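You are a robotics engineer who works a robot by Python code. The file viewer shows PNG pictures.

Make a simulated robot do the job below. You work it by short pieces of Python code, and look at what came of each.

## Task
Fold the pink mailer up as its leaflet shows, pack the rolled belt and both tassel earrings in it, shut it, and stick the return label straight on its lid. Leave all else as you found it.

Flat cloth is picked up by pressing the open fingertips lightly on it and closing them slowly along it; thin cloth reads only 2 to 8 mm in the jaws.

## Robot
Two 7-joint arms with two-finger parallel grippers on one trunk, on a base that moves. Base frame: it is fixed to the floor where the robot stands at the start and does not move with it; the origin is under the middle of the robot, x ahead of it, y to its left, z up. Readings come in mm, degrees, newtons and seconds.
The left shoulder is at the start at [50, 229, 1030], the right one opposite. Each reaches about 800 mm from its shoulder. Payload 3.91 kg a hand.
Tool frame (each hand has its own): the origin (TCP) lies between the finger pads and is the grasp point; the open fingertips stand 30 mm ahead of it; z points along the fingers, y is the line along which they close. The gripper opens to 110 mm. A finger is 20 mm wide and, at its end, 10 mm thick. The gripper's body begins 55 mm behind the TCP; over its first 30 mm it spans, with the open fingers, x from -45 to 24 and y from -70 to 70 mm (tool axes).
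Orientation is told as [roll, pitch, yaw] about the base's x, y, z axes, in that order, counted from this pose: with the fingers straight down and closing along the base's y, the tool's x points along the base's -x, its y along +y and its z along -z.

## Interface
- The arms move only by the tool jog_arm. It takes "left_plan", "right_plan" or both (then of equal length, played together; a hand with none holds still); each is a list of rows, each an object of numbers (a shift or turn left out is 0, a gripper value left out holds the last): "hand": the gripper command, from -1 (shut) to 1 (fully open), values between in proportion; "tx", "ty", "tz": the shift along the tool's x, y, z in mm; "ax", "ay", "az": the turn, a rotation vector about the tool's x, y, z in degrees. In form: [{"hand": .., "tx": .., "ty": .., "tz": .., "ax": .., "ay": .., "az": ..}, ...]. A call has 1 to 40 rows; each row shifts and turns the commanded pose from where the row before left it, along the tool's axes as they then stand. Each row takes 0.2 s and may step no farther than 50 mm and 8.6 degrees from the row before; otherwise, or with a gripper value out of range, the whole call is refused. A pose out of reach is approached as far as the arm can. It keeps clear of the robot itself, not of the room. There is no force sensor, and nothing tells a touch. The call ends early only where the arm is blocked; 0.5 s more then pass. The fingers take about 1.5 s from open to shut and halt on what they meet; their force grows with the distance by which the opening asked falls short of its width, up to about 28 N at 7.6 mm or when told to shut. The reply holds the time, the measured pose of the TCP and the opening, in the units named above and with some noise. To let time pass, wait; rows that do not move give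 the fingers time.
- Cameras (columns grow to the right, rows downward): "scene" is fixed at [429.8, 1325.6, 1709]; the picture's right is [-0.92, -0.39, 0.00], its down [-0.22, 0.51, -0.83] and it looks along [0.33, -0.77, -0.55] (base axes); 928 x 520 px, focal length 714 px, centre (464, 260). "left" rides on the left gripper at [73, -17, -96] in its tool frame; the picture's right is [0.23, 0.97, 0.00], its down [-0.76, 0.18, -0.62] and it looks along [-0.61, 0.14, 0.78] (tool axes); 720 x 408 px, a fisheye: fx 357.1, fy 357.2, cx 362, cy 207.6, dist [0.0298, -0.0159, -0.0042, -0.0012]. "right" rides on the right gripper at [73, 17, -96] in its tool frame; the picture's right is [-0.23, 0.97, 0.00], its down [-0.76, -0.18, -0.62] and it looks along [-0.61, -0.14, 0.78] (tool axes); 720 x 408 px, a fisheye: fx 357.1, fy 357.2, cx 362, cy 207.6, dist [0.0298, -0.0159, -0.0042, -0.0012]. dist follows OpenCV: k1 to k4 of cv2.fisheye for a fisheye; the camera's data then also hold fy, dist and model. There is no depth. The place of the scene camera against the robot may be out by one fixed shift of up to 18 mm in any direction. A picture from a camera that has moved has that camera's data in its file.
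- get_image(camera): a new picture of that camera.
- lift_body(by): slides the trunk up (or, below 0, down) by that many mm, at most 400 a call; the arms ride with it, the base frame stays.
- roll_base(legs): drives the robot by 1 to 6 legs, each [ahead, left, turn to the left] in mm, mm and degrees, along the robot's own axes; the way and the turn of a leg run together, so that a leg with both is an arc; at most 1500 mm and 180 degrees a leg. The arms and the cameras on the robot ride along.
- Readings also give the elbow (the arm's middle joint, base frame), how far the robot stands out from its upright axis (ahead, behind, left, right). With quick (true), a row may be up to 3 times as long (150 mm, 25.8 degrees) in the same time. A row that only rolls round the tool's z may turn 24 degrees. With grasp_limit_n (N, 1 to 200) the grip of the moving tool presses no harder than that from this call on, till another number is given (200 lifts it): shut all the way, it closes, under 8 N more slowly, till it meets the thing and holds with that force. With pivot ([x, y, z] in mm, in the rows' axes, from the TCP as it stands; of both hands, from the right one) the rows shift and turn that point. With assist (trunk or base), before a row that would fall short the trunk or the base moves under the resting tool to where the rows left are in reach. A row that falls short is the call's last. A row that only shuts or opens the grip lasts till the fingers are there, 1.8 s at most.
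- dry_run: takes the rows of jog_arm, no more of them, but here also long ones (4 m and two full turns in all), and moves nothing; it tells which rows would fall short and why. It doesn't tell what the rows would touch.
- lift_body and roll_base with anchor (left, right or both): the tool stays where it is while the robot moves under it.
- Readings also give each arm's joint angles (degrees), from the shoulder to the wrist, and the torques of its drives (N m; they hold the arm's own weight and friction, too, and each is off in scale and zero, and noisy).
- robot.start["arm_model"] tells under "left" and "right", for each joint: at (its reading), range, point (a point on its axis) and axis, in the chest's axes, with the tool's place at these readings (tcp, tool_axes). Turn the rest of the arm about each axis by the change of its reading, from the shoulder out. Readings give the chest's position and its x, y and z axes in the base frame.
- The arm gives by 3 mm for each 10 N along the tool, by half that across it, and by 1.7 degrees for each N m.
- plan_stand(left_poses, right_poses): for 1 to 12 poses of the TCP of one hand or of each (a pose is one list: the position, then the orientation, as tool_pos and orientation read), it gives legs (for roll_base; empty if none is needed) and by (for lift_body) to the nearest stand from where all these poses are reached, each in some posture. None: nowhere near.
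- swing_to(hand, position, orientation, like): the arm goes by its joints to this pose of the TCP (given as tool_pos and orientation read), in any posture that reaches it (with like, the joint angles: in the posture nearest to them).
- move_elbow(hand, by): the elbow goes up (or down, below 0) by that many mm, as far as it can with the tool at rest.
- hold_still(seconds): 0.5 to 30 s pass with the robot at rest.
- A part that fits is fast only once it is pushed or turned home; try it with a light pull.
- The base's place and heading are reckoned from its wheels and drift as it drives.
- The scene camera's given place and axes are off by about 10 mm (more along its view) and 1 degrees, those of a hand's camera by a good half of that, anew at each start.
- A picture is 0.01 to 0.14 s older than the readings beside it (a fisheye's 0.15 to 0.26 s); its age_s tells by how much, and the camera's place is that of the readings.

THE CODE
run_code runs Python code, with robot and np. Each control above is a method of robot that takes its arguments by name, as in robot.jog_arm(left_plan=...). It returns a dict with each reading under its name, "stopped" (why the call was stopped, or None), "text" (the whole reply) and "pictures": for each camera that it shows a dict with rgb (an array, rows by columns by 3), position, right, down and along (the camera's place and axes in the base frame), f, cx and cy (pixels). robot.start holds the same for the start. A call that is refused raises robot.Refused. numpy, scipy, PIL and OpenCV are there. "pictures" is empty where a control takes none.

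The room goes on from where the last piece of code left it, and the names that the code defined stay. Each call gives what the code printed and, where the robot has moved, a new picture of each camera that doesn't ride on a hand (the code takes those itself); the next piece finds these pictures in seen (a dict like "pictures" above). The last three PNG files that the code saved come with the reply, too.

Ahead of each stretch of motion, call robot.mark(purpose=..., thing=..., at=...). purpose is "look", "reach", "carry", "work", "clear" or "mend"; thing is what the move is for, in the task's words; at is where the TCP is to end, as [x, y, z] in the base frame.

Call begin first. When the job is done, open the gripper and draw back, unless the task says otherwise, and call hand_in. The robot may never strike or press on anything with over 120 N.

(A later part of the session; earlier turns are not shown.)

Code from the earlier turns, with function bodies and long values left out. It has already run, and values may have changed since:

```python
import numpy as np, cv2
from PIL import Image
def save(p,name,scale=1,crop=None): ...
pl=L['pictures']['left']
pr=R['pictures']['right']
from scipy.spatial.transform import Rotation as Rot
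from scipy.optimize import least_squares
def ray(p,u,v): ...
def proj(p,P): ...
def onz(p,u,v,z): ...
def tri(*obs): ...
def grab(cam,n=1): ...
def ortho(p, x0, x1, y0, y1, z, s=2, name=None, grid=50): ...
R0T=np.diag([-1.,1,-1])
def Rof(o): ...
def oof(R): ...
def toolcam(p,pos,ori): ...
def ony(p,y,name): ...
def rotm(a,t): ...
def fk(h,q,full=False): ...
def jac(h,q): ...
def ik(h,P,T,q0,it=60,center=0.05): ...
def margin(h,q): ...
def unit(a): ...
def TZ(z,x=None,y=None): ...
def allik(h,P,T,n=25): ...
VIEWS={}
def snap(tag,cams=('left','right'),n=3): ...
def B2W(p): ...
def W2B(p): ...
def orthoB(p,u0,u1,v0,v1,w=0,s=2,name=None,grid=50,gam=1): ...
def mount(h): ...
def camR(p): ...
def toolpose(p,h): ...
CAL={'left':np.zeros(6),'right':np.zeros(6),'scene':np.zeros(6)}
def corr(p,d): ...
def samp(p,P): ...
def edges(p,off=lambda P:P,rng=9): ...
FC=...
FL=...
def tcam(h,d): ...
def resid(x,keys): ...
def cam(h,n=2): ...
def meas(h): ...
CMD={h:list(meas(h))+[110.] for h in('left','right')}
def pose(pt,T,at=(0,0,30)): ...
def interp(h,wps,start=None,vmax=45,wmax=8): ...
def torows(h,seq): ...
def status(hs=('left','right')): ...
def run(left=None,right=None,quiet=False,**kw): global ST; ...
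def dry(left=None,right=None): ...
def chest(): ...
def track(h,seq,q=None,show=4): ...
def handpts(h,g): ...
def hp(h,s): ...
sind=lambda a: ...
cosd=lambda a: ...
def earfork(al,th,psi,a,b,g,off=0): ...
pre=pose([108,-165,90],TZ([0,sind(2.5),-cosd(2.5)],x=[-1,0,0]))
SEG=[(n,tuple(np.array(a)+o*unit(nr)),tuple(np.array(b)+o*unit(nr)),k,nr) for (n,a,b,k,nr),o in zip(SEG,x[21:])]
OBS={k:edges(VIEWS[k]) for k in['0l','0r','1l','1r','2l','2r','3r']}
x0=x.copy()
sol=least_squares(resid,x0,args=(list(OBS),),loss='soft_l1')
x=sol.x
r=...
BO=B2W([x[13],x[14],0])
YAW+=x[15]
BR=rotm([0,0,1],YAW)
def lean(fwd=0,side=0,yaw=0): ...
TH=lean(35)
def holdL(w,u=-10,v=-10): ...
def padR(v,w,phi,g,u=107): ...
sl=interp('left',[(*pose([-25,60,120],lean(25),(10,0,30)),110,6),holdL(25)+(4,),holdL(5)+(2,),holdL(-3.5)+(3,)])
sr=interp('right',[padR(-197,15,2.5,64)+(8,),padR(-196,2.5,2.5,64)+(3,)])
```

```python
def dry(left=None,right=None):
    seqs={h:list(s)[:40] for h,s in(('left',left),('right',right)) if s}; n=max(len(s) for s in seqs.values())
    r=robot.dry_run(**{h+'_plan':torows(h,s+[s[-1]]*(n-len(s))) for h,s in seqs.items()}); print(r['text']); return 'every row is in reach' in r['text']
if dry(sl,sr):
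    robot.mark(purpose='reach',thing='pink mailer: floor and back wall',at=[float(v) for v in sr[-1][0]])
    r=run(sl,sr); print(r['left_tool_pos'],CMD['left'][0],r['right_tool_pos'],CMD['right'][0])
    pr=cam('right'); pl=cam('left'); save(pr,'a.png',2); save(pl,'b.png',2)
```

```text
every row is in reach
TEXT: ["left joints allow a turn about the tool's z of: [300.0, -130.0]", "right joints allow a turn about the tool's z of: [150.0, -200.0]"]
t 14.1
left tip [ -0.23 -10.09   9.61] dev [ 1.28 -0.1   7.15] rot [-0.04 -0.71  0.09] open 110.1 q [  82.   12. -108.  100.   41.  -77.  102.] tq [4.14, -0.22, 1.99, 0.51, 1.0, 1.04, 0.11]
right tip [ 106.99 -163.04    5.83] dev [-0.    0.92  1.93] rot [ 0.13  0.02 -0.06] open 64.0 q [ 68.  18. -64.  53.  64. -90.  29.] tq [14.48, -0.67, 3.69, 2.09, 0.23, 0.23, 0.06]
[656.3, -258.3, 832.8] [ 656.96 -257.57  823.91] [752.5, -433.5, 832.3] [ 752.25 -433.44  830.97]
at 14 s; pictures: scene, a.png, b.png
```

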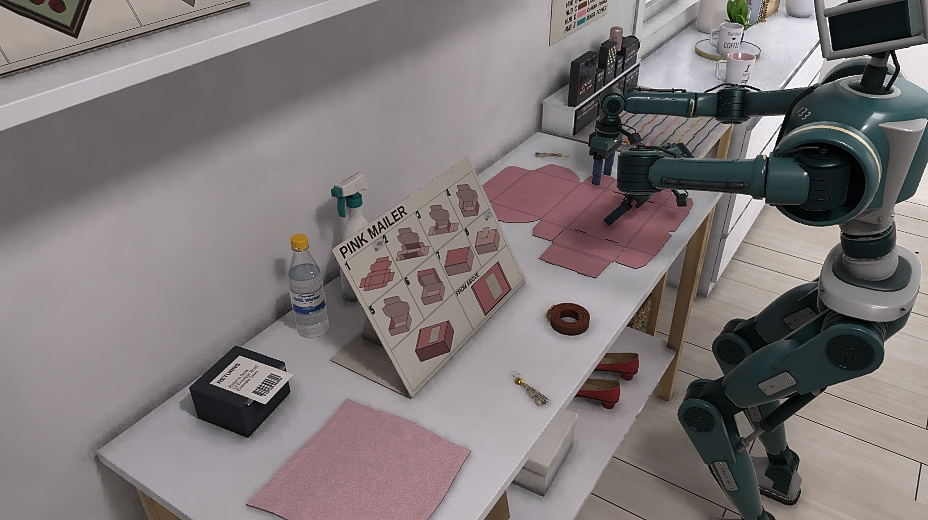

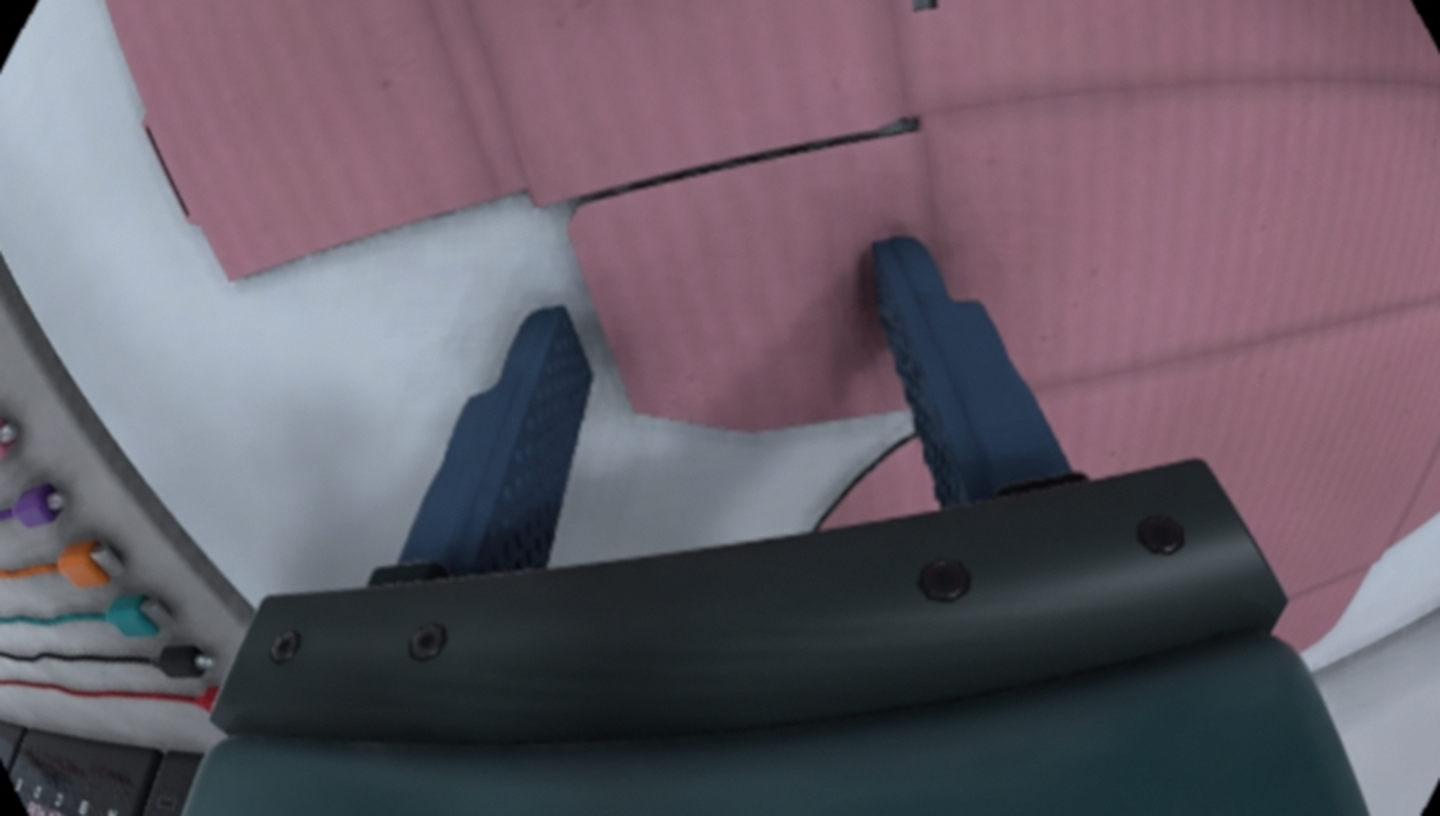

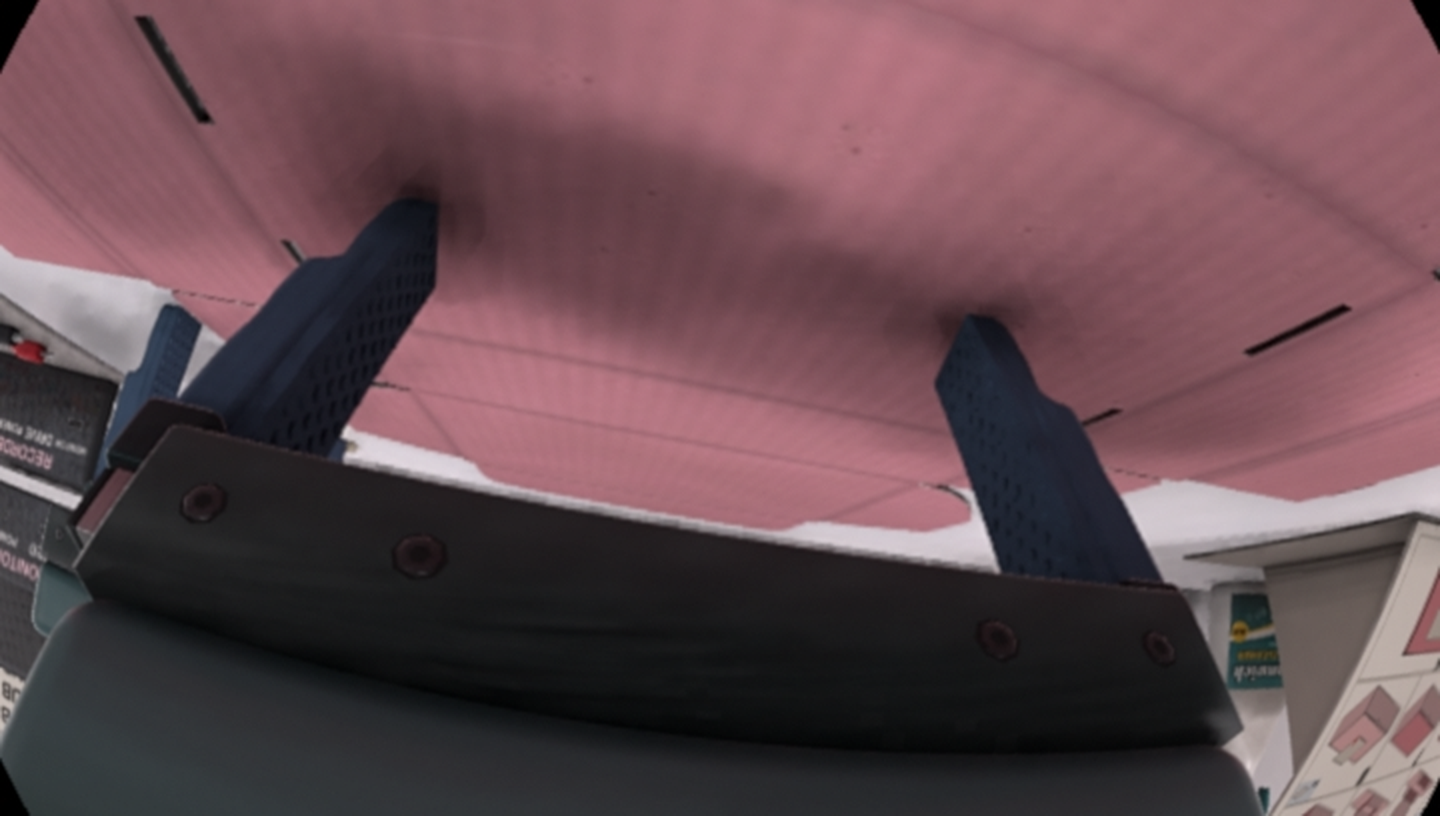

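```python
SEG=[(n,tuple(np.array(a)+o*unit(nr)),tuple(np.array(b)+o*unit(nr)),k,nr) for (n,a,b,k,nr),o in zip(SEG,x[21:])]
def fitflat(p,h,rng=6):
    q=p
    for it in range(2):
        ob=edges(q,rng=rng)
        def f(d):
            qq=dict(p); Rr=BR@Rot.from_rotvec(d[3:],degrees=True).as_matrix()@BR.T
            qq['position']=np.array(p['position'])+BR@d[:3]
            for k in('right','down','along'): qq[k]=Rr@p[k]
            res=[]
            for si,sg,uv in ob:
                Pw=onz(qq,*uv,BO[2]); b=W2B(Pw)[:2]*[1,sg]; n,a,e,kind,nr=SEG[si]; a=np.array(a); T=unit(np.array(e)-a); N=np.array([-T[1],T[0]])
                dist=np.linalg.norm(Pw-qq['position']); res.append((b-a)@N/(0.3+dist/350*dist/(qq['position'][2]-BO[2])*0.3))
            return np.r_[res,d[:3]/5,d[3:]/0.5],qq
        s=least_squares(lambda d:f(d)[0],np.zeros(6),loss='soft_l1'); q=f(s.x)[1]
    print(h,len(ob),'shift',s.x,'sd',np.sqrt(np.diag(np.linalg.inv(s.jac.T@s.jac))),'res',np.median(np.abs(s.fun)))
    return q
def tool_from(q,h):
    tc=tcam(h,CAL[h]); R=camR(q)@camR(tc).T; return np.array(q['position'])-R@tc['position'],R
for h,p,g in(('right',pr,64),('left',pl,110)):
    q=fitflat(p,h); P,R=tool_from(q,h)
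    for pt in[(10,-g/2,30),(-10,-g/2,30),(10,g/2,30),(-10,g/2,30)]: print(pt,W2B(P+R@pt))
VIEWS['4r']=pr; VIEWS['4l']=pl
save(pr,'a.png',6,(230,90,500,230)); save(pl,'b.png',8,(40,120,160,230))
```

```text
right 41 shift [ 1.92 -0.23 -1.51 -0.15  0.1  -0.23] sd [0.49 0.69 0.48 0.17 0.21 0.08] res 0.27367737338089526
(10, -32.0, 30) [  98.48 -195.81    2.85]
(-10, -32.0, 30) [ 118.48 -195.91    2.81]
(10, 32.0, 30) [  98.8  -131.87    5.62]
(-10, 32.0, 30) [ 118.8  -131.97    5.58]
left 72 shift [ 0.86 -1.06 -2.93  0.14 -0.02 -0.  ] sd [0.31 0.7  0.28 0.05 0.06 0.12] res 0.16357784236606984
(10, -55.0, 30) [ -7.38 -66.     0.81]
(-10, -55.0, 30) [  8.85 -66.    12.49]
(10, 55.0, 30) [-7.54 44.    1.01]
(-10, 55.0, 30) [ 8.69 44.   12.69]
at 14 s; pictures: a.png, b.png
```

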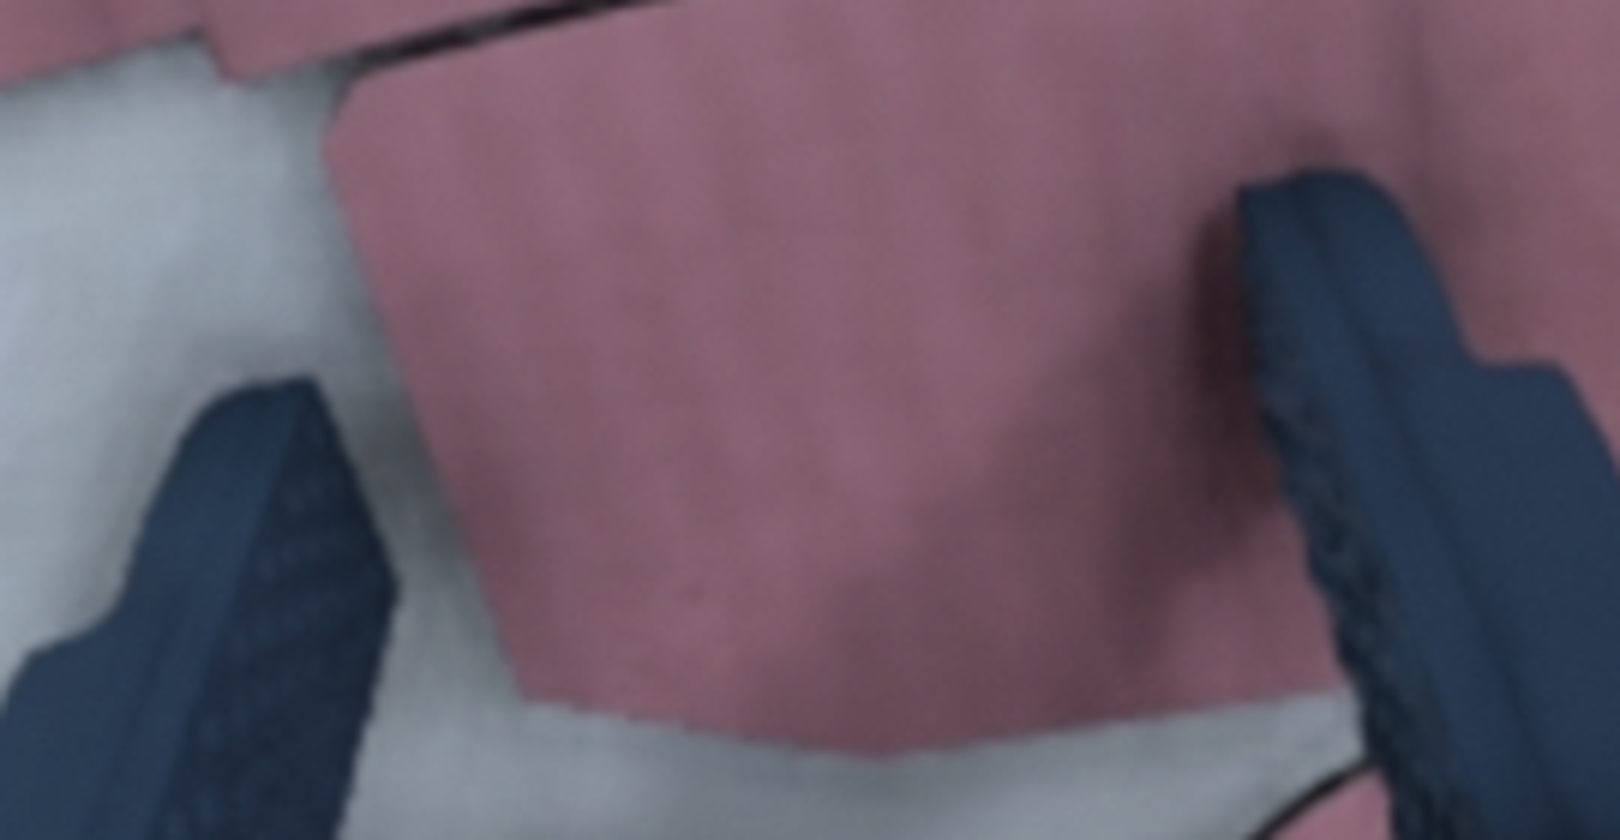

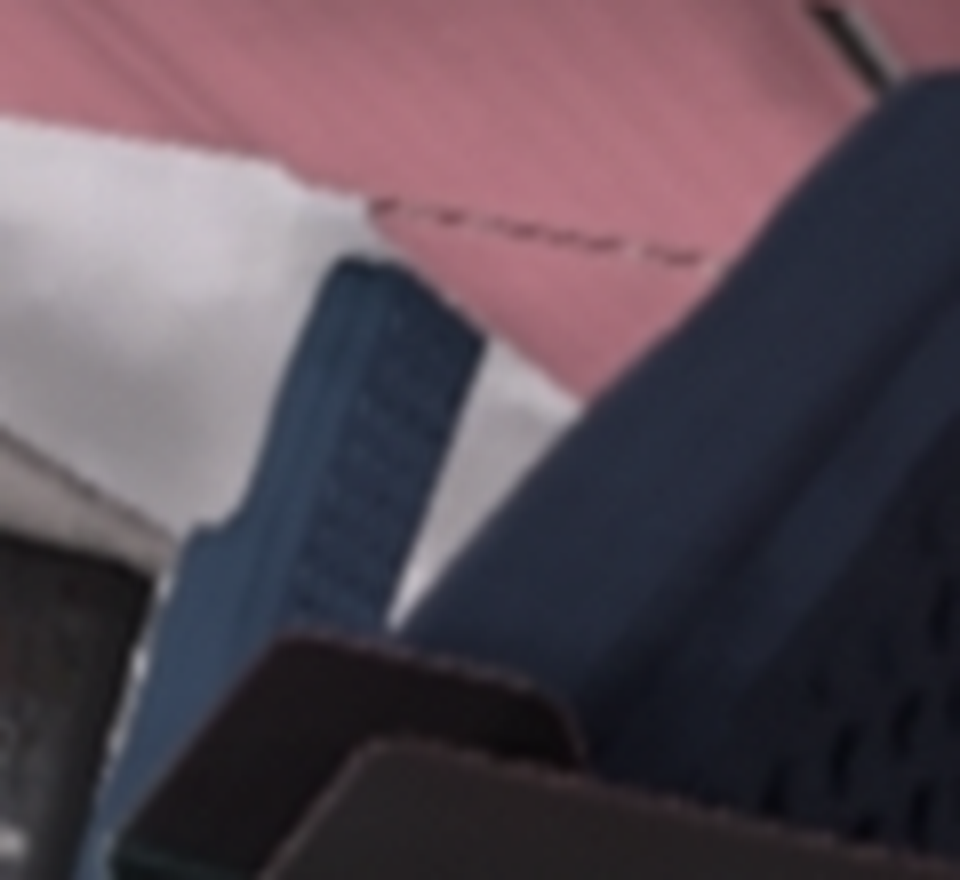

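```python
def tipfit(h,g,rng=6):
    p=cam(h); q=fitflat(p,h,rng); P,R=tool_from(q,h)
    print('  pad -',W2B(P+R@[0,-g/2,30]),'pad +',W2B(P+R@[0,g/2,30])); return p
r=run(right=interp('right',[padR(-195,-1.5,2.5,64)+(2,)])); print(r['right_tool_pos'],CMD['right'][0]); status(['left'])
pr=tipfit('right',64); pl=cam('left')
save(pr,'a.png',6,(230,90,500,230)); save(pl,'b.png',8,(40,120,160,230))
```

```text
TEXT: ["right joints allow a turn about the tool's z of: [150.0, -200.0]"]
t 14.7
right tip [ 106.99 -162.66    3.39] dev [0.01 0.52 3.5 ] rot [-0.28  0.04 -0.1 ] open 64.1 q [ 68.  18. -64.  52.  64. -90.  29.] tq [11.27, -2.45, 2.79, 1.74, 0.55, 1.09, -0.01]
[752.6, -433.2, 832.0] [ 752.43 -432.46  826.97]
left tip [ -0.25 -10.11   9.68] dev [ 1.23 -0.12  7.21] rot [-0.04 -0.78  0.09] open 110.1 q [  82.   12. -108.  100.   41.  -77.  102.] tq [4.26, -0.4, 2.21, 1.08, 1.01, 1.02, 0.14]
right 41 shift [ 2.09 -0.64  0.6  -0.03  0.08 -0.29] sd [0.47 0.7  0.48 0.17 0.2  0.08] res 0.3560862844008809
  pad - [ 108.61 -195.72    2.66] pad + [ 109.05 -131.77    5.11]
at 15 s; pictures: scene, a.png, b.png
```

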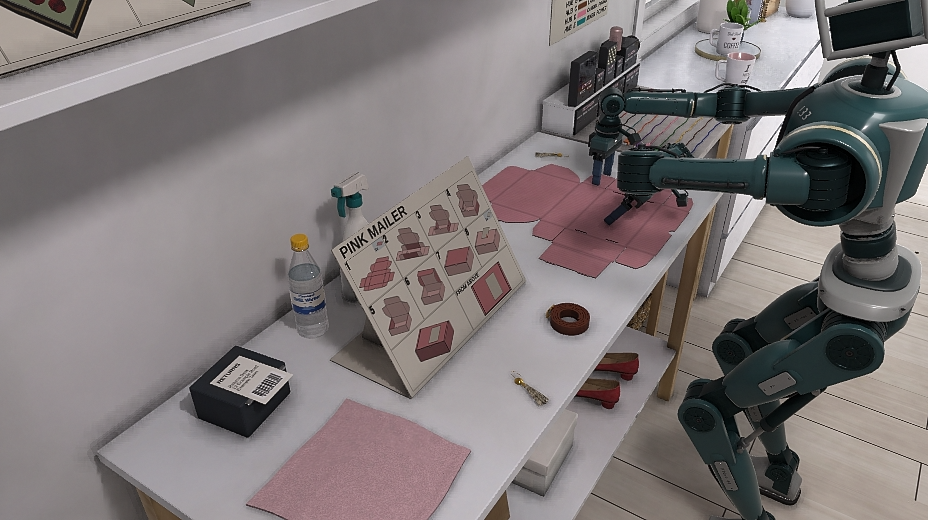

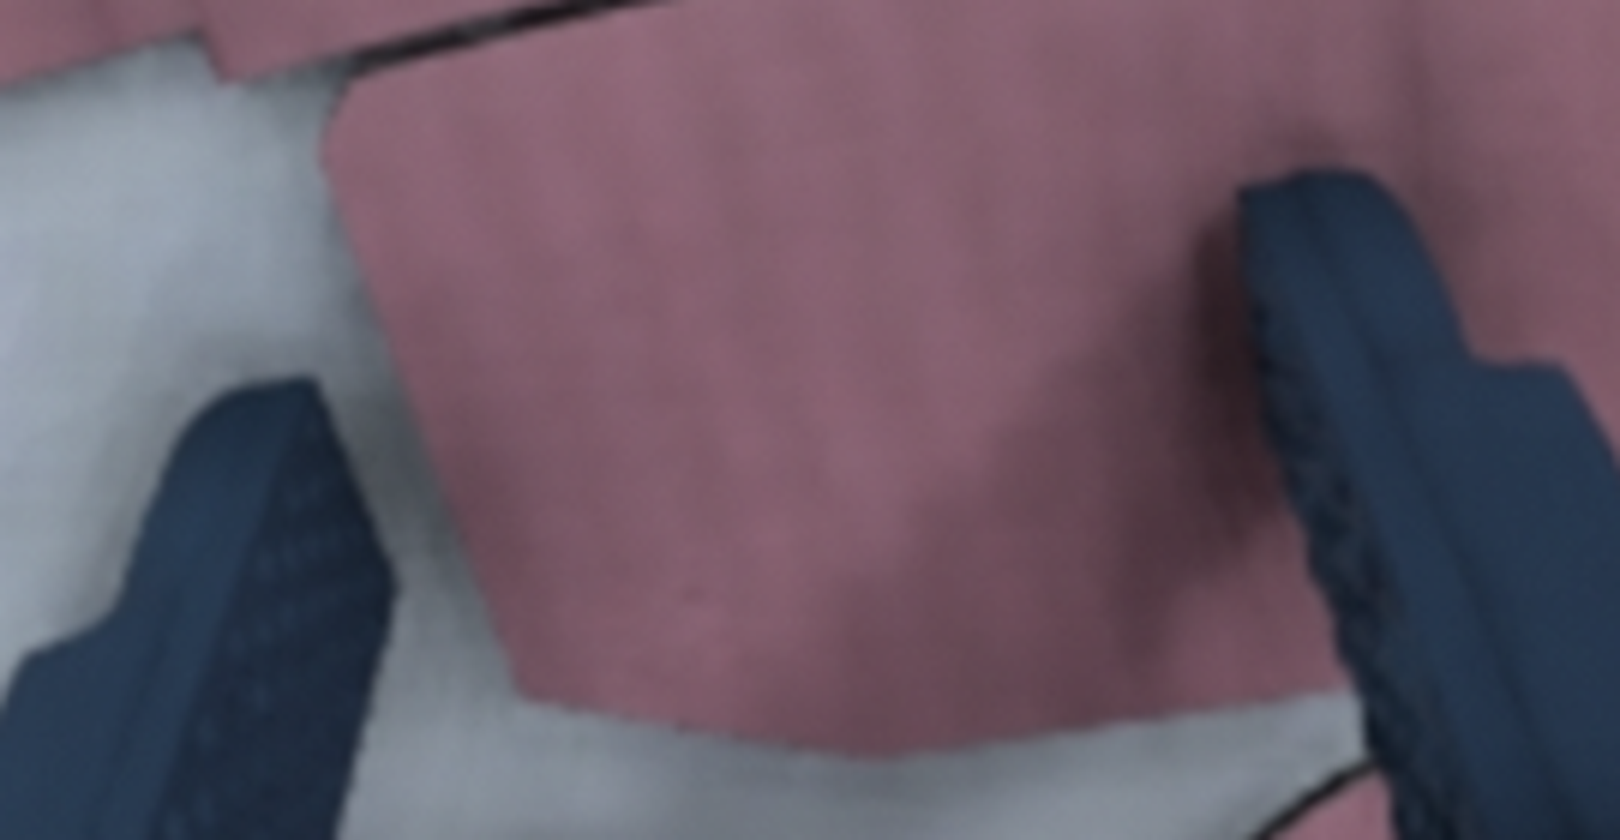

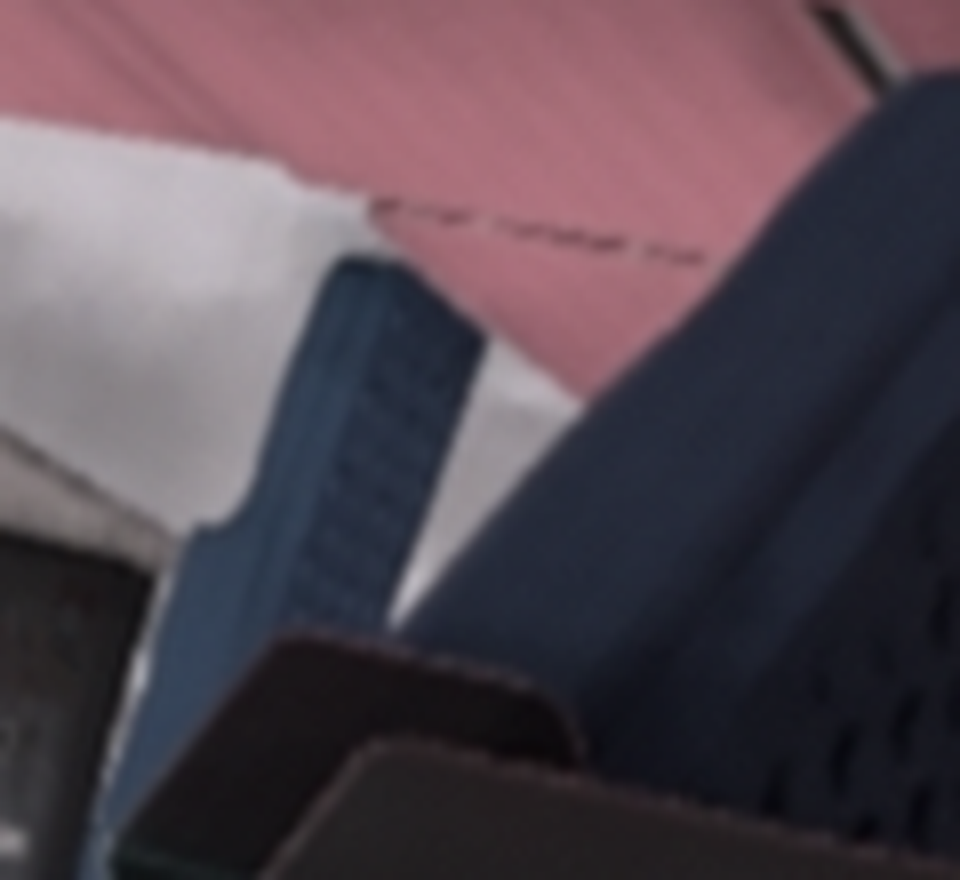

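```python
robot.mark(purpose='work',thing='pink mailer: fold up the back wall',at=[float(v) for v in earfork(90,0,38,22,28,6)[0]])
p=padR(-195,2.3,2.5,64)
r=run(right=interp('right',[p+(1,),(p[0],p[1],44,1)]),grasp_limit_n=4)
pr=cam('right'); pl=cam('left')
save(pr,'a.png',4,(200,50,540,260)); save(pl,'b.png',8,(40,120,160,230))
```

```text
TEXT: ["right joints allow a turn about the tool's z of: [150.0, -200.0]"]
t 20.0
right tip [ 106.26 -163.02    3.88] dev [-0.82 -0.01  0.18] rot [ 0.04 -0.16 -0.2 ] open 53.0 q [ 67.  18. -64.  53.  64. -90.  30.] tq [14.08, -0.86, 3.63, 2.61, 0.34, 0.32, -0.04]
at 20 s; pictures: scene, a.png, b.png
```

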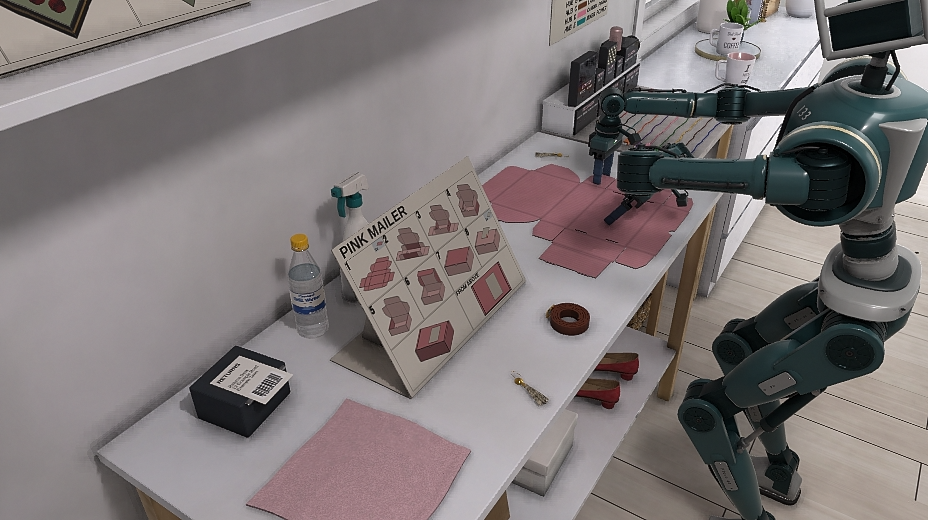

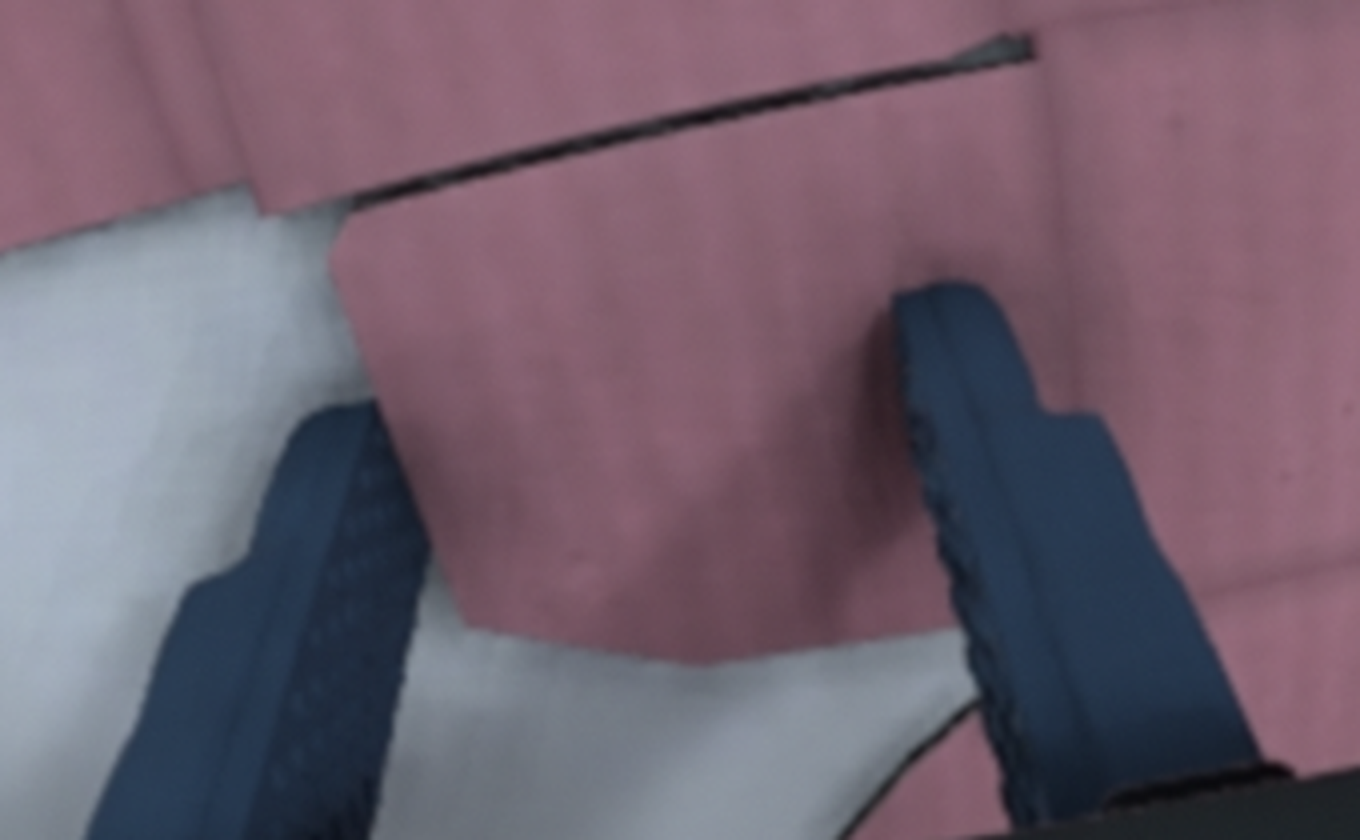

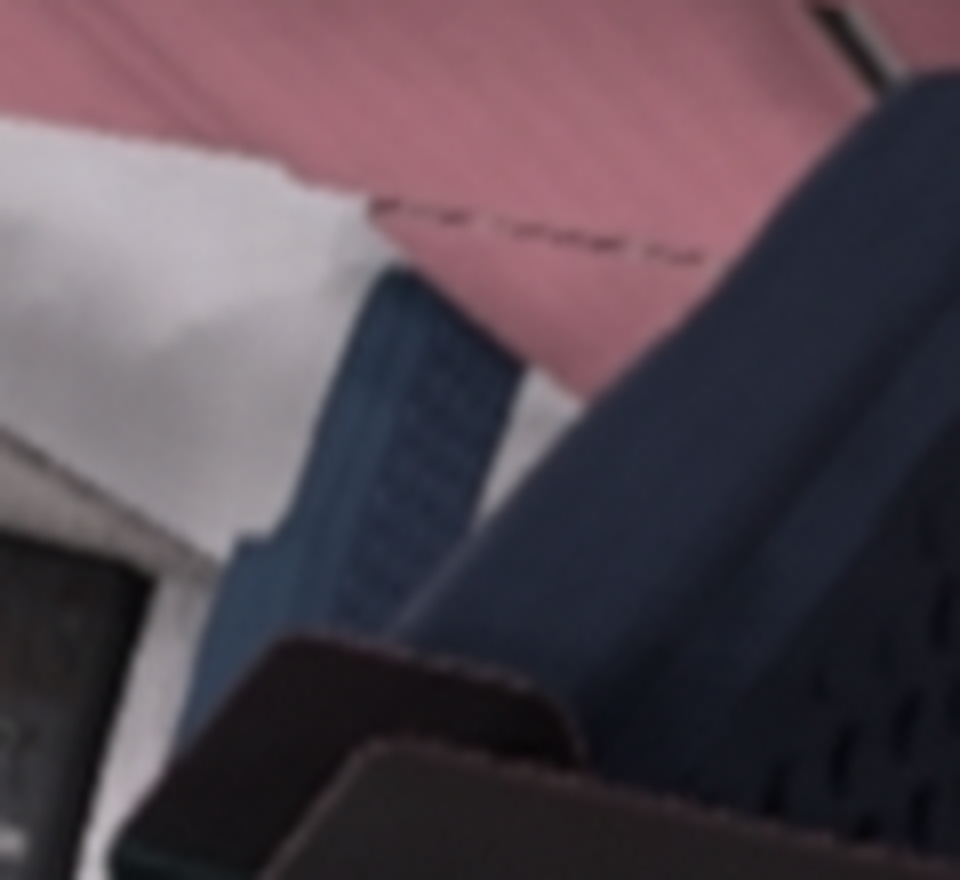

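```python
BO[2]=800.9
c0=W2B(CMD['right'][0]+CMD['right'][1]@[0,-26.5,29]); print(c0)
def arcR(th,phi,push=0,s=0,g=44,yc=-26.5):
    Lr=72-push
    return (*pose([c0[0],c0[1]+72-Lr*cosd(th),c0[2]+Lr*sind(th)],lean(0,phi),(0,yc,29-s)),g)
seq=[arcR(2,2.5,.3),arcR(5,3,.5),arcR(9,5,.6),arcR(14,9,.6),arcR(19,14,.6),arcR(24,19,.6),arcR(28,24,.6)]
r=run(right=seq)
pr=cam('right'); pl=cam('left')
save(pr,'a.png',2); save(pl,'b.png',5,(0,100,200,260))
```

```text
[ 107.   -189.55   -0.26]
TEXT: ["right joints allow a turn about the tool's z of: [150.0, -190.0]"]
t 24.2
right tip [ 108.89 -154.65   42.44] dev [ 1.92  1.43 -0.64] rot [-0.22 -0.02  0.18] open 45.4 q [ 65.  24. -51.  55.  77. -89.  22.] tq [16.05, 0.76, 4.35, 2.91, 0.38, 0.16, -0.04]
at 24 s; pictures: scene, a.png, b.png
```

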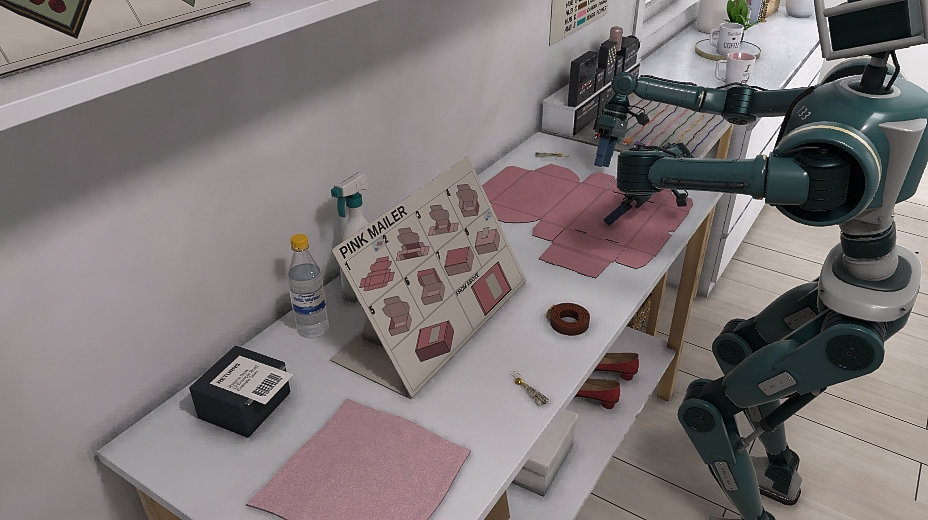

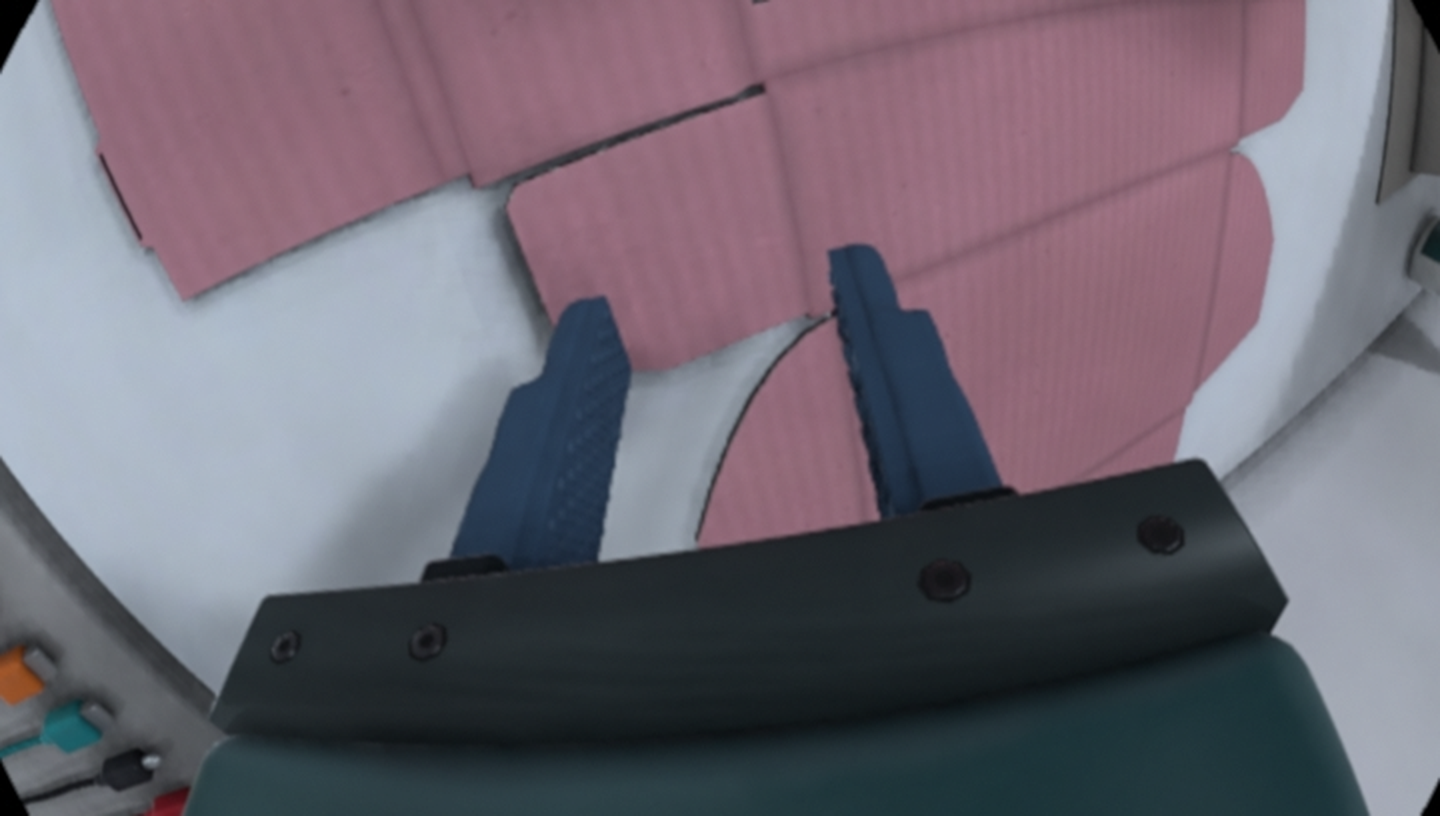

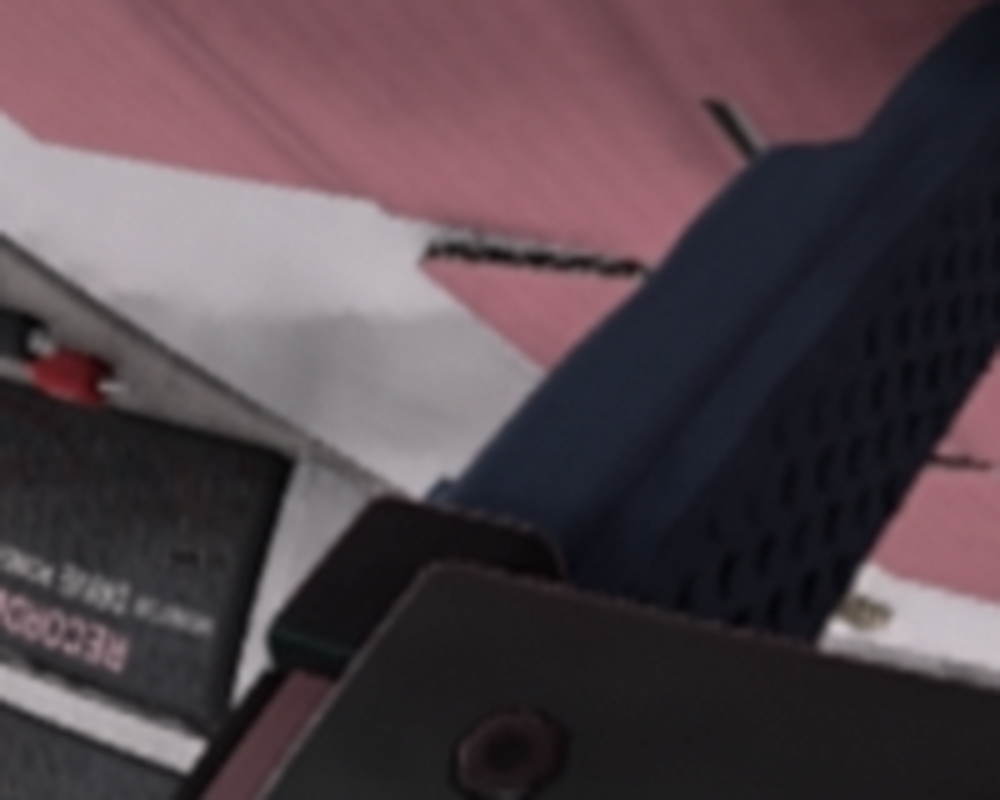

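```python
def raw(p): q=dict(p['raw']); q['rgb']=p['rgb']; return q
VIEWS['4r']=raw(VIEWS['4r']); VIEWS['4l']=raw(VIEWS['4l'])
BO[2]=797.1
OBS={k:edges(corr(VIEWS[k],CAL['left' if k[-1]=='l' else 'right'])) for k in['0l','0r','1l','1r','2l','2r','3r','4l','4r']}
BO[2]=800.9
keys=list(OBS); V0=dict(VIEWS)
def resid2(y):
    xx=y[:len(x)]; e=y[len(x):].reshape(-1,6)
    for k,d in zip(keys,e): VIEWS[k]=corr(V0[k],d)
    r=resid(xx,keys); VIEWS.update(V0)
    return np.r_[r,(xx[12]-800.9)/0.2,(e[:,:3]/0.8).ravel(),(e[:,3:]/0.1).ravel()]
y0=np.r_[x,np.zeros(6*len(keys))]; y0[12]=800.9; y0[13:16]=0; y0[21:len(x)]=0
sol=least_squares(resid2,y0,loss='soft_l1',max_nfev=8); y=sol.x
print(y[:21]); print({s[0]:float(round(o,1)) for s,o in zip(SEG,y[21:])}); print(np.median(np.abs(sol.fun))); print(y[len(x):].reshape(-1,6))
for (n,a,b,k,nr),o in zip(SEG,y[21:]): print(n,np.array(a)+o*unit(nr),np.array(b)+o*unit(nr))
```

```text
[  5.05   4.65   1.81   0.05  -0.1   -0.39  -0.27   0.31  -1.22  -0.47
   0.28  -0.34 800.69  -0.06   0.03  -0.03  -3.34  -1.11   0.13   9.52
  29.83]
{'inE': -0.0, 'inS': -0.0, 'inS2': -0.0, 'earE': -0.0, 'earE2': -0.0, 'earT': -0.0, 'earT2': 0.0, 'fw': 0.0, 'flE': -0.0, 'flT': -0.0, 'tkS': 0.0, 'tkT': -0.0, 'cB': -0.0, 'cF': -0.0, 'cL': -0.0, 'cT': -0.0, 'cFl': -0.0, 'cE': -0.0, 'cE2': -0.0, 'cS': -0.0}
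1.0793531493961468
[[-0.    0.01 -0.   -0.04  0.   -0.07]
 [-0.01  0.03 -0.   -0.21 -0.06  0.  ]
 [-0.    0.02 -0.03 -0.09 -0.15 -0.08]
 [-0.02  0.01 -0.03 -0.02  0.06  0.03]
 [ 0.02 -0.   -0.02 -0.01  0.06  0.04]
 [-0.02 -0.01 -0.03  0.11  0.03 -0.05]
 [ 0.01  0.02 -0.03 -0.07  0.21  0.03]
 [-0.01  0.05  0.02 -0.05 -0.02  0.09]
 [-0.01  0.06  0.02 -0.11 -0.13  0.1 ]]
inE [-18.   272.57] [ 18.   272.57]
inS [ 73.21 210.  ] [ 71.71 262.  ]
inS2 [-73.42 210.  ] [-71.92 262.  ]
earE [ 88.   190.38] [126.   190.38]
earE2 [-88.   190.39] [-126.    190.39]
earT [147.64 135.  ] [145.14 160.  ]
earT2 [-147.53  135.  ] [-145.03  160.  ]
fw [-150.21   20.  ] [-150.21  110.  ]
flE [222.   174.66] [262.   174.66]
flT [291.69 121.29] [274.69 166.29]
tkS [308.   105.59] [345.   105.59]
tkT [366.   0.] [366.  80.]
cB [76.88  0.  ] [ 76.88 105.  ]
cF [-76.86   0.  ] [-76.86 105.  ]
cL [150.39   0.  ] [150.39 100.  ]
cT [301.73   0.  ] [301.73  95.  ]
cFl [160.   110.19] [285.   110.19]
cE [ 85.   118.05] [140.   118.05]
cE2 [-85.  117.8] [-140.   117.8]
cS [-18.   120.74] [ 18.   120.74]
at 24 s; pictures: none, as the robot has not moved
```

```python
def raysc(p,uv):
    uv=np.asarray(uv,float); xx=(uv[:,0]-p['cx'])/p['f']; yy=(uv[:,1]-p['cy'])/p['fy']; td=np.hypot(xx,yy); k=p['dist']; t=td.copy()
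    for i in range(8): t-=(t*(1+k[0]*t**2+k[1]*t**4+k[2]*t**6+k[3]*t**8)-td)/(1+3*k[0]*t**2+5*k[1]*t**4+7*k[2]*t**6+9*k[3]*t**8)
    s=np.sin(t)/td; return np.stack([xx*s,yy*s,np.cos(t)],1)
SA=np.array([s[1] for s in SEG]); SN=[]
for n,a,e,kind,nr in SEG:
    T=unit(np.array(e)-a); N=np.array([-T[1],T[0]]); SN.append(N*np.sign(N@nr))
SN=np.array(SN); nm=[s[0] for s in SEG]
PRE={k:(np.array([o[0] for o in OBS[k]]),np.array([o[1] for o in OBS[k]]),raysc(VIEWS[k],[o[2] for o in OBS[k]])) for k in keys}
NX=len(x)
def resid3(y,zs=0.2):
    cal={'left':y[0:6],'right':y[6:12]}; z,du,dv,dy=y[12:16]; od=y[16:19]; pw,tz=y[19:21]; so=y[21:NX]; e=y[NX:].reshape(-1,6); res=[]
    for k,d in zip(keys,e):
        p=corr(corr(VIEWS[k],d),cal['left' if k[-1]=='l' else 'right']); si,sg,rc=PRE[k]; D=rc@camR(p).T; t=(z-p['position'][2])/D[:,2]; P=p['position']+D*t[:,None]
        if k[0]=='0': P=P@rotm([0,0,1],od[2]).T+[od[0],od[1],0]
        b=((W2B(P)-[du,dv,0])@rotm([0,0,1],-dy).T)[:,:2].copy(); b[:,1]*=sg
        res.append((((b-SA[si])*SN[si]).sum(1)-so[si])/(0.25+t/357*0.3/np.abs(D[:,2])))
    r2=[]
    for h in cal:
        p=tcam(h,cal[h])
        for uv,sx,sy in FC[h]: r2+=list((proj(p,[sx*pw,sy*55,tz])-uv)/0.5)
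        for uv,sx,sy in FL[h]:
            o,d=ray(p,*uv); r2.append(((o+d*(sy*55-o[1])/d[1])[0]-sx*pw)/0.5)
        r2+=list(cal[h][:3]/4)+list(cal[h][3:]/0.5)
    for a in('inS','earE','earT','cE'): r2.append((so[nm.index(a)]-so[nm.index(a+'2')])/0.2)
    r2.append((so[nm.index('cB')]-so[nm.index('cF')])/0.1)
    r2+=[od[0]/4,od[1]/4,od[2]/0.4,(pw-9.5)/1,(tz-30)/0.7]+list(so/10)
    return np.r_[np.concatenate(res),r2,(z-800.9)/zs,(e[:,:3]/0.8).ravel(),(e[:,3:]/0.1).ravel()]
for zs in(5,0.2):
    sol=least_squares(resid3,y0,args=(zs,),loss='soft_l1',x_scale='jac',method='trf'); y=sol.x
    print(sol.cost,y[:21]); print({s[0]:float(round(o,1)) for s,o in zip(SEG,y[21:])}); print(np.median(np.abs(sol.fun))); print(y[NX:].reshape(-1,6))
```

```text
57.10712409658648 [  5.17   4.49   2.85   0.25  -0.17  -0.24   0.11   1.24  -2.45   0.03
   0.08  -0.44 800.03  -1.52   0.11  -0.12  -0.99  -1.28   0.13   9.51
  29.78]
{'inE': -1.3, 'inS': -0.4, 'inS2': -0.5, 'earE': -0.9, 'earE2': -0.9, 'earT': -1.1, 'earT2': -1.1, 'fw': -1.0, 'flE': -1.3, 'flT': -3.2, 'tkS': -1.3, 'tkT': -0.0, 'cB': -0.5, 'cF': -0.5, 'cL': -1.5, 'cT': -3.2, 'cFl': -0.8, 'cE': -0.6, 'cE2': -0.6, 'cS': -0.6}
0.22279521966697408
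[[-0.12  0.21 -0.31 -0.   -0.03 -0.03]
 [ 0.06 -0.04 -0.04  0.01  0.01 -0.  ]
 [-0.22  0.47 -1.06 -0.   -0.07 -0.03]
 [ 0.65  0.93 -0.25  0.01 -0.02  0.02]
 [ 0.35 -0.17 -0.02  0.    0.    0.11]
 [ 1.24 -0.07  0.5  -0.03  0.    0.01]
 [-0.9  -0.28  0.47 -0.04  0.4  -0.44]
 [-0.21 -0.16 -0.83 -0.03  0.04  0.05]
 [-0.15 -0.35  1.14  0.03 -0.1   0.08]]
57.51775498396387 [  5.18   4.83   2.45   0.26  -0.17  -0.24   0.09   1.57  -2.88   0.04
   0.09  -0.44 800.86  -1.68   0.09  -0.12  -0.86  -1.43   0.13   9.51
  29.29]
{'inE': -1.5, 'inS': -0.5, 'inS2': -0.6, 'earE': -1.0, 'earE2': -1.0, 'earT': -1.2, 'earT2': -1.3, 'fw': -1.1, 'flE': -1.4, 'flT': -3.4, 'tkS': -1.4, 'tkT': -0.0, 'cB': -0.6, 'cF': -0.6, 'cL': -1.6, 'cT': -3.5, 'cFl': -0.9, 'cE': -0.7, 'cE2': -0.6, 'cS': -0.6}
0.22117203045269845
[[-0.17  0.22 -0.34  0.   -0.03 -0.03]
 [ 0.1  -0.02 -0.08  0.01  0.01 -0.  ]
 [-0.29  0.46 -1.15 -0.01 -0.08 -0.03]
 [ 0.72  0.96 -0.29  0.01 -0.01  0.02]
 [ 0.29 -0.19 -0.05  0.    0.    0.11]
 [ 1.31 -0.07  0.5  -0.03  0.    0.01]
 [-0.89 -0.33  0.33 -0.04  0.41 -0.44]
 [-0.28  0.2  -0.71 -0.04  0.04  0.05]
 [-0.1  -0.36  0.9   0.03 -0.1   0.08]]
at 24 s; pictures: none, as the robot has not moved
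```

```python
sol=least_squares(resid3,y,args=(1.0,),loss='soft_l1',x_scale='jac'); y=sol.x
CAL['left']=y[0:6].copy(); CAL['right']=y[6:12].copy()
BO=B2W([y[13],y[14],0]); BO[2]=y[12]; YAW+=y[15]; BR=rotm([0,0,1],YAW); print(BO,YAW)
SEG=[(n,tuple(np.array(a)+o*unit(nr)),tuple(np.array(b)+o*unit(nr)),k,nr) for (n,a,b,k,nr),o in zip(SEG,y[21:NX])]
# panel model in flat coordinates (u,v); hinge = (point, axis) so that + angle folds up/in
U0,UW,UL,UT=76.3,149.0,298.4,364.
VS,VE,VO,V1,V2,VI,VF=120.1,117.3,189.4,193.2,199.6,271.2,109.3
PAN={'base':(None,None,None,[(-U0,-VS),(-U0,VS),(U0,VS),(U0,-VS)]),
 'F':('base',(-U0,0),(0,1),[(-U0,-VE),(-UW,-VE),(-UW,-10),(-UW+8,-6),(-UW+8,6),(-UW,10),(-UW,VE),(-U0,VE)]),
 'B':('base',(U0,0),(0,-1),[(U0,-VE),(UW,-VE),(UW,VE),(U0,VE)]),
 'lid':('B',(UW,0),(0,-1),[(UW,-VF),(UL,-VF),(UL,VF),(UW,VF)]),
 'tuck':('lid',(UL,0),(0,-1),[(UL,-104.5),(345,-104),(358,-98),(UT,-85),(UT,85),(358,98),(345,104),(UL,104.5)])}
for n,s in(('L',1),('R',-1)):
    for w,t in(('F',-1),('B',1)):
        PAN['e'+w+n]=(w,(0,s*VE),(s,0),[(t*79.3,s*VE),(t*79.3,s*186),(t*82,s*VO),(t*130,s*VO),(t*143,s*166),(t*147.5,s*VE)])
    PAN['o'+n]=('base',(0,s*VS),(s,0),[(-77,s*VS),(-77,s*V1),(77,s*V1),(77,s*VS)])
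    PAN['s'+n]=('o'+n,(0,s*V1),(s,0),[(-73,s*V1),(-73,s*V2),(73,s*V2),(73,s*V1)])
    PAN['i'+n]=('s'+n,(0,s*V2),(s,0),[(-73,s*V2),(-70.5,s*VI),(-54,s*VI),(-52,s*274),(-28,s*274),(-26,s*VI),(26,s*VI),(28,s*274),(52,s*274),(54,s*VI),(70.5,s*VI),(73,s*V2)])
    PAN['f'+n]=('lid',(0,s*VF),(s,0),[(151,s*VF),(153,s*119),(158,s*130),(166,s*140),(178,s*151),(195,s*163),(214,s*173.3),(267,s*173.3),(292,s*VF)])
ANG={k:0. for k in PAN}
def ptf(k,A):
    par,hp_,ax,_=PAN[k]
    if par is None: return np.eye(3),np.zeros(3)
    R,t=ptf(par,A); Rk=rotm([ax[0],ax[1],0],A[k]); c=np.array([hp_[0],hp_[1],-0.8])
    return R@Rk,R@(c-Rk@c)+t
def pp(k,uv,A=None,w=0):
    R,t=ptf(k,ANG if A is None else A); uv=np.atleast_2d(np.array(uv,float))
    return (np.c_[uv,np.full(len(uv),w)]@R.T+t).squeeze()
def overlay(p,name=None,scale=2,crop=None,A=None,only=None,gam=1):
    im=p['rgb']; 
    if crop is None: crop=(0,0,im.shape[1],im.shape[0])
    im=np.array(Image.fromarray(im).crop(crop).resize((int((crop[2]-crop[0])*scale),int((crop[3]-crop[1])*scale)),Image.LANCZOS))
    if gam!=1: im=(255*(im/255.)**gam).astype(np.uint8)
    for k in (only or PAN):
        poly=np.array(PAN[k][3]+PAN[k][3][:1],float); pts=[]
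        for a,b in zip(poly[:-1],poly[1:]): pts+=[a+(b-a)*t for t in np.arange(0,1,1/max(1,int(np.linalg.norm(b-a)/4)))]
        Pw=B2W(pp(k,pts,A)); ok=(Pw-p['position'])@p['along']>5
        for q in ((proj(p,Pw)[ok]+0.5-crop[:2])*scale-0.5): cv2.circle(im,(int(round(q[0])),int(round(q[1]))),1,(0,255,0),-1)
    if name: Image.fromarray(im).save(name)
    return im
pr=cam('right'); pl=cam('left'); ANG['eBR']=5
overlay(pr,'a.png'); overlay(pl,'b.png',5,(0,100,200,260))
for a in(0,4,6,8): print(a,proj(pl,B2W(pp('eBR',(82,-VO),{**ANG,'eBR':a}))))
print(proj(pl,B2W([77,-V1,0])))
```

```text
[ 675.95 -250.84  800.4 ] -10.71933548647498
0 [ 84.27 146.32]
4 [ 82.05 152.96]
6 [ 81.1  156.33]
8 [ 80.25 159.72]
[ 77.09 142.72]
at 24 s; pictures: a.png, b.png
```

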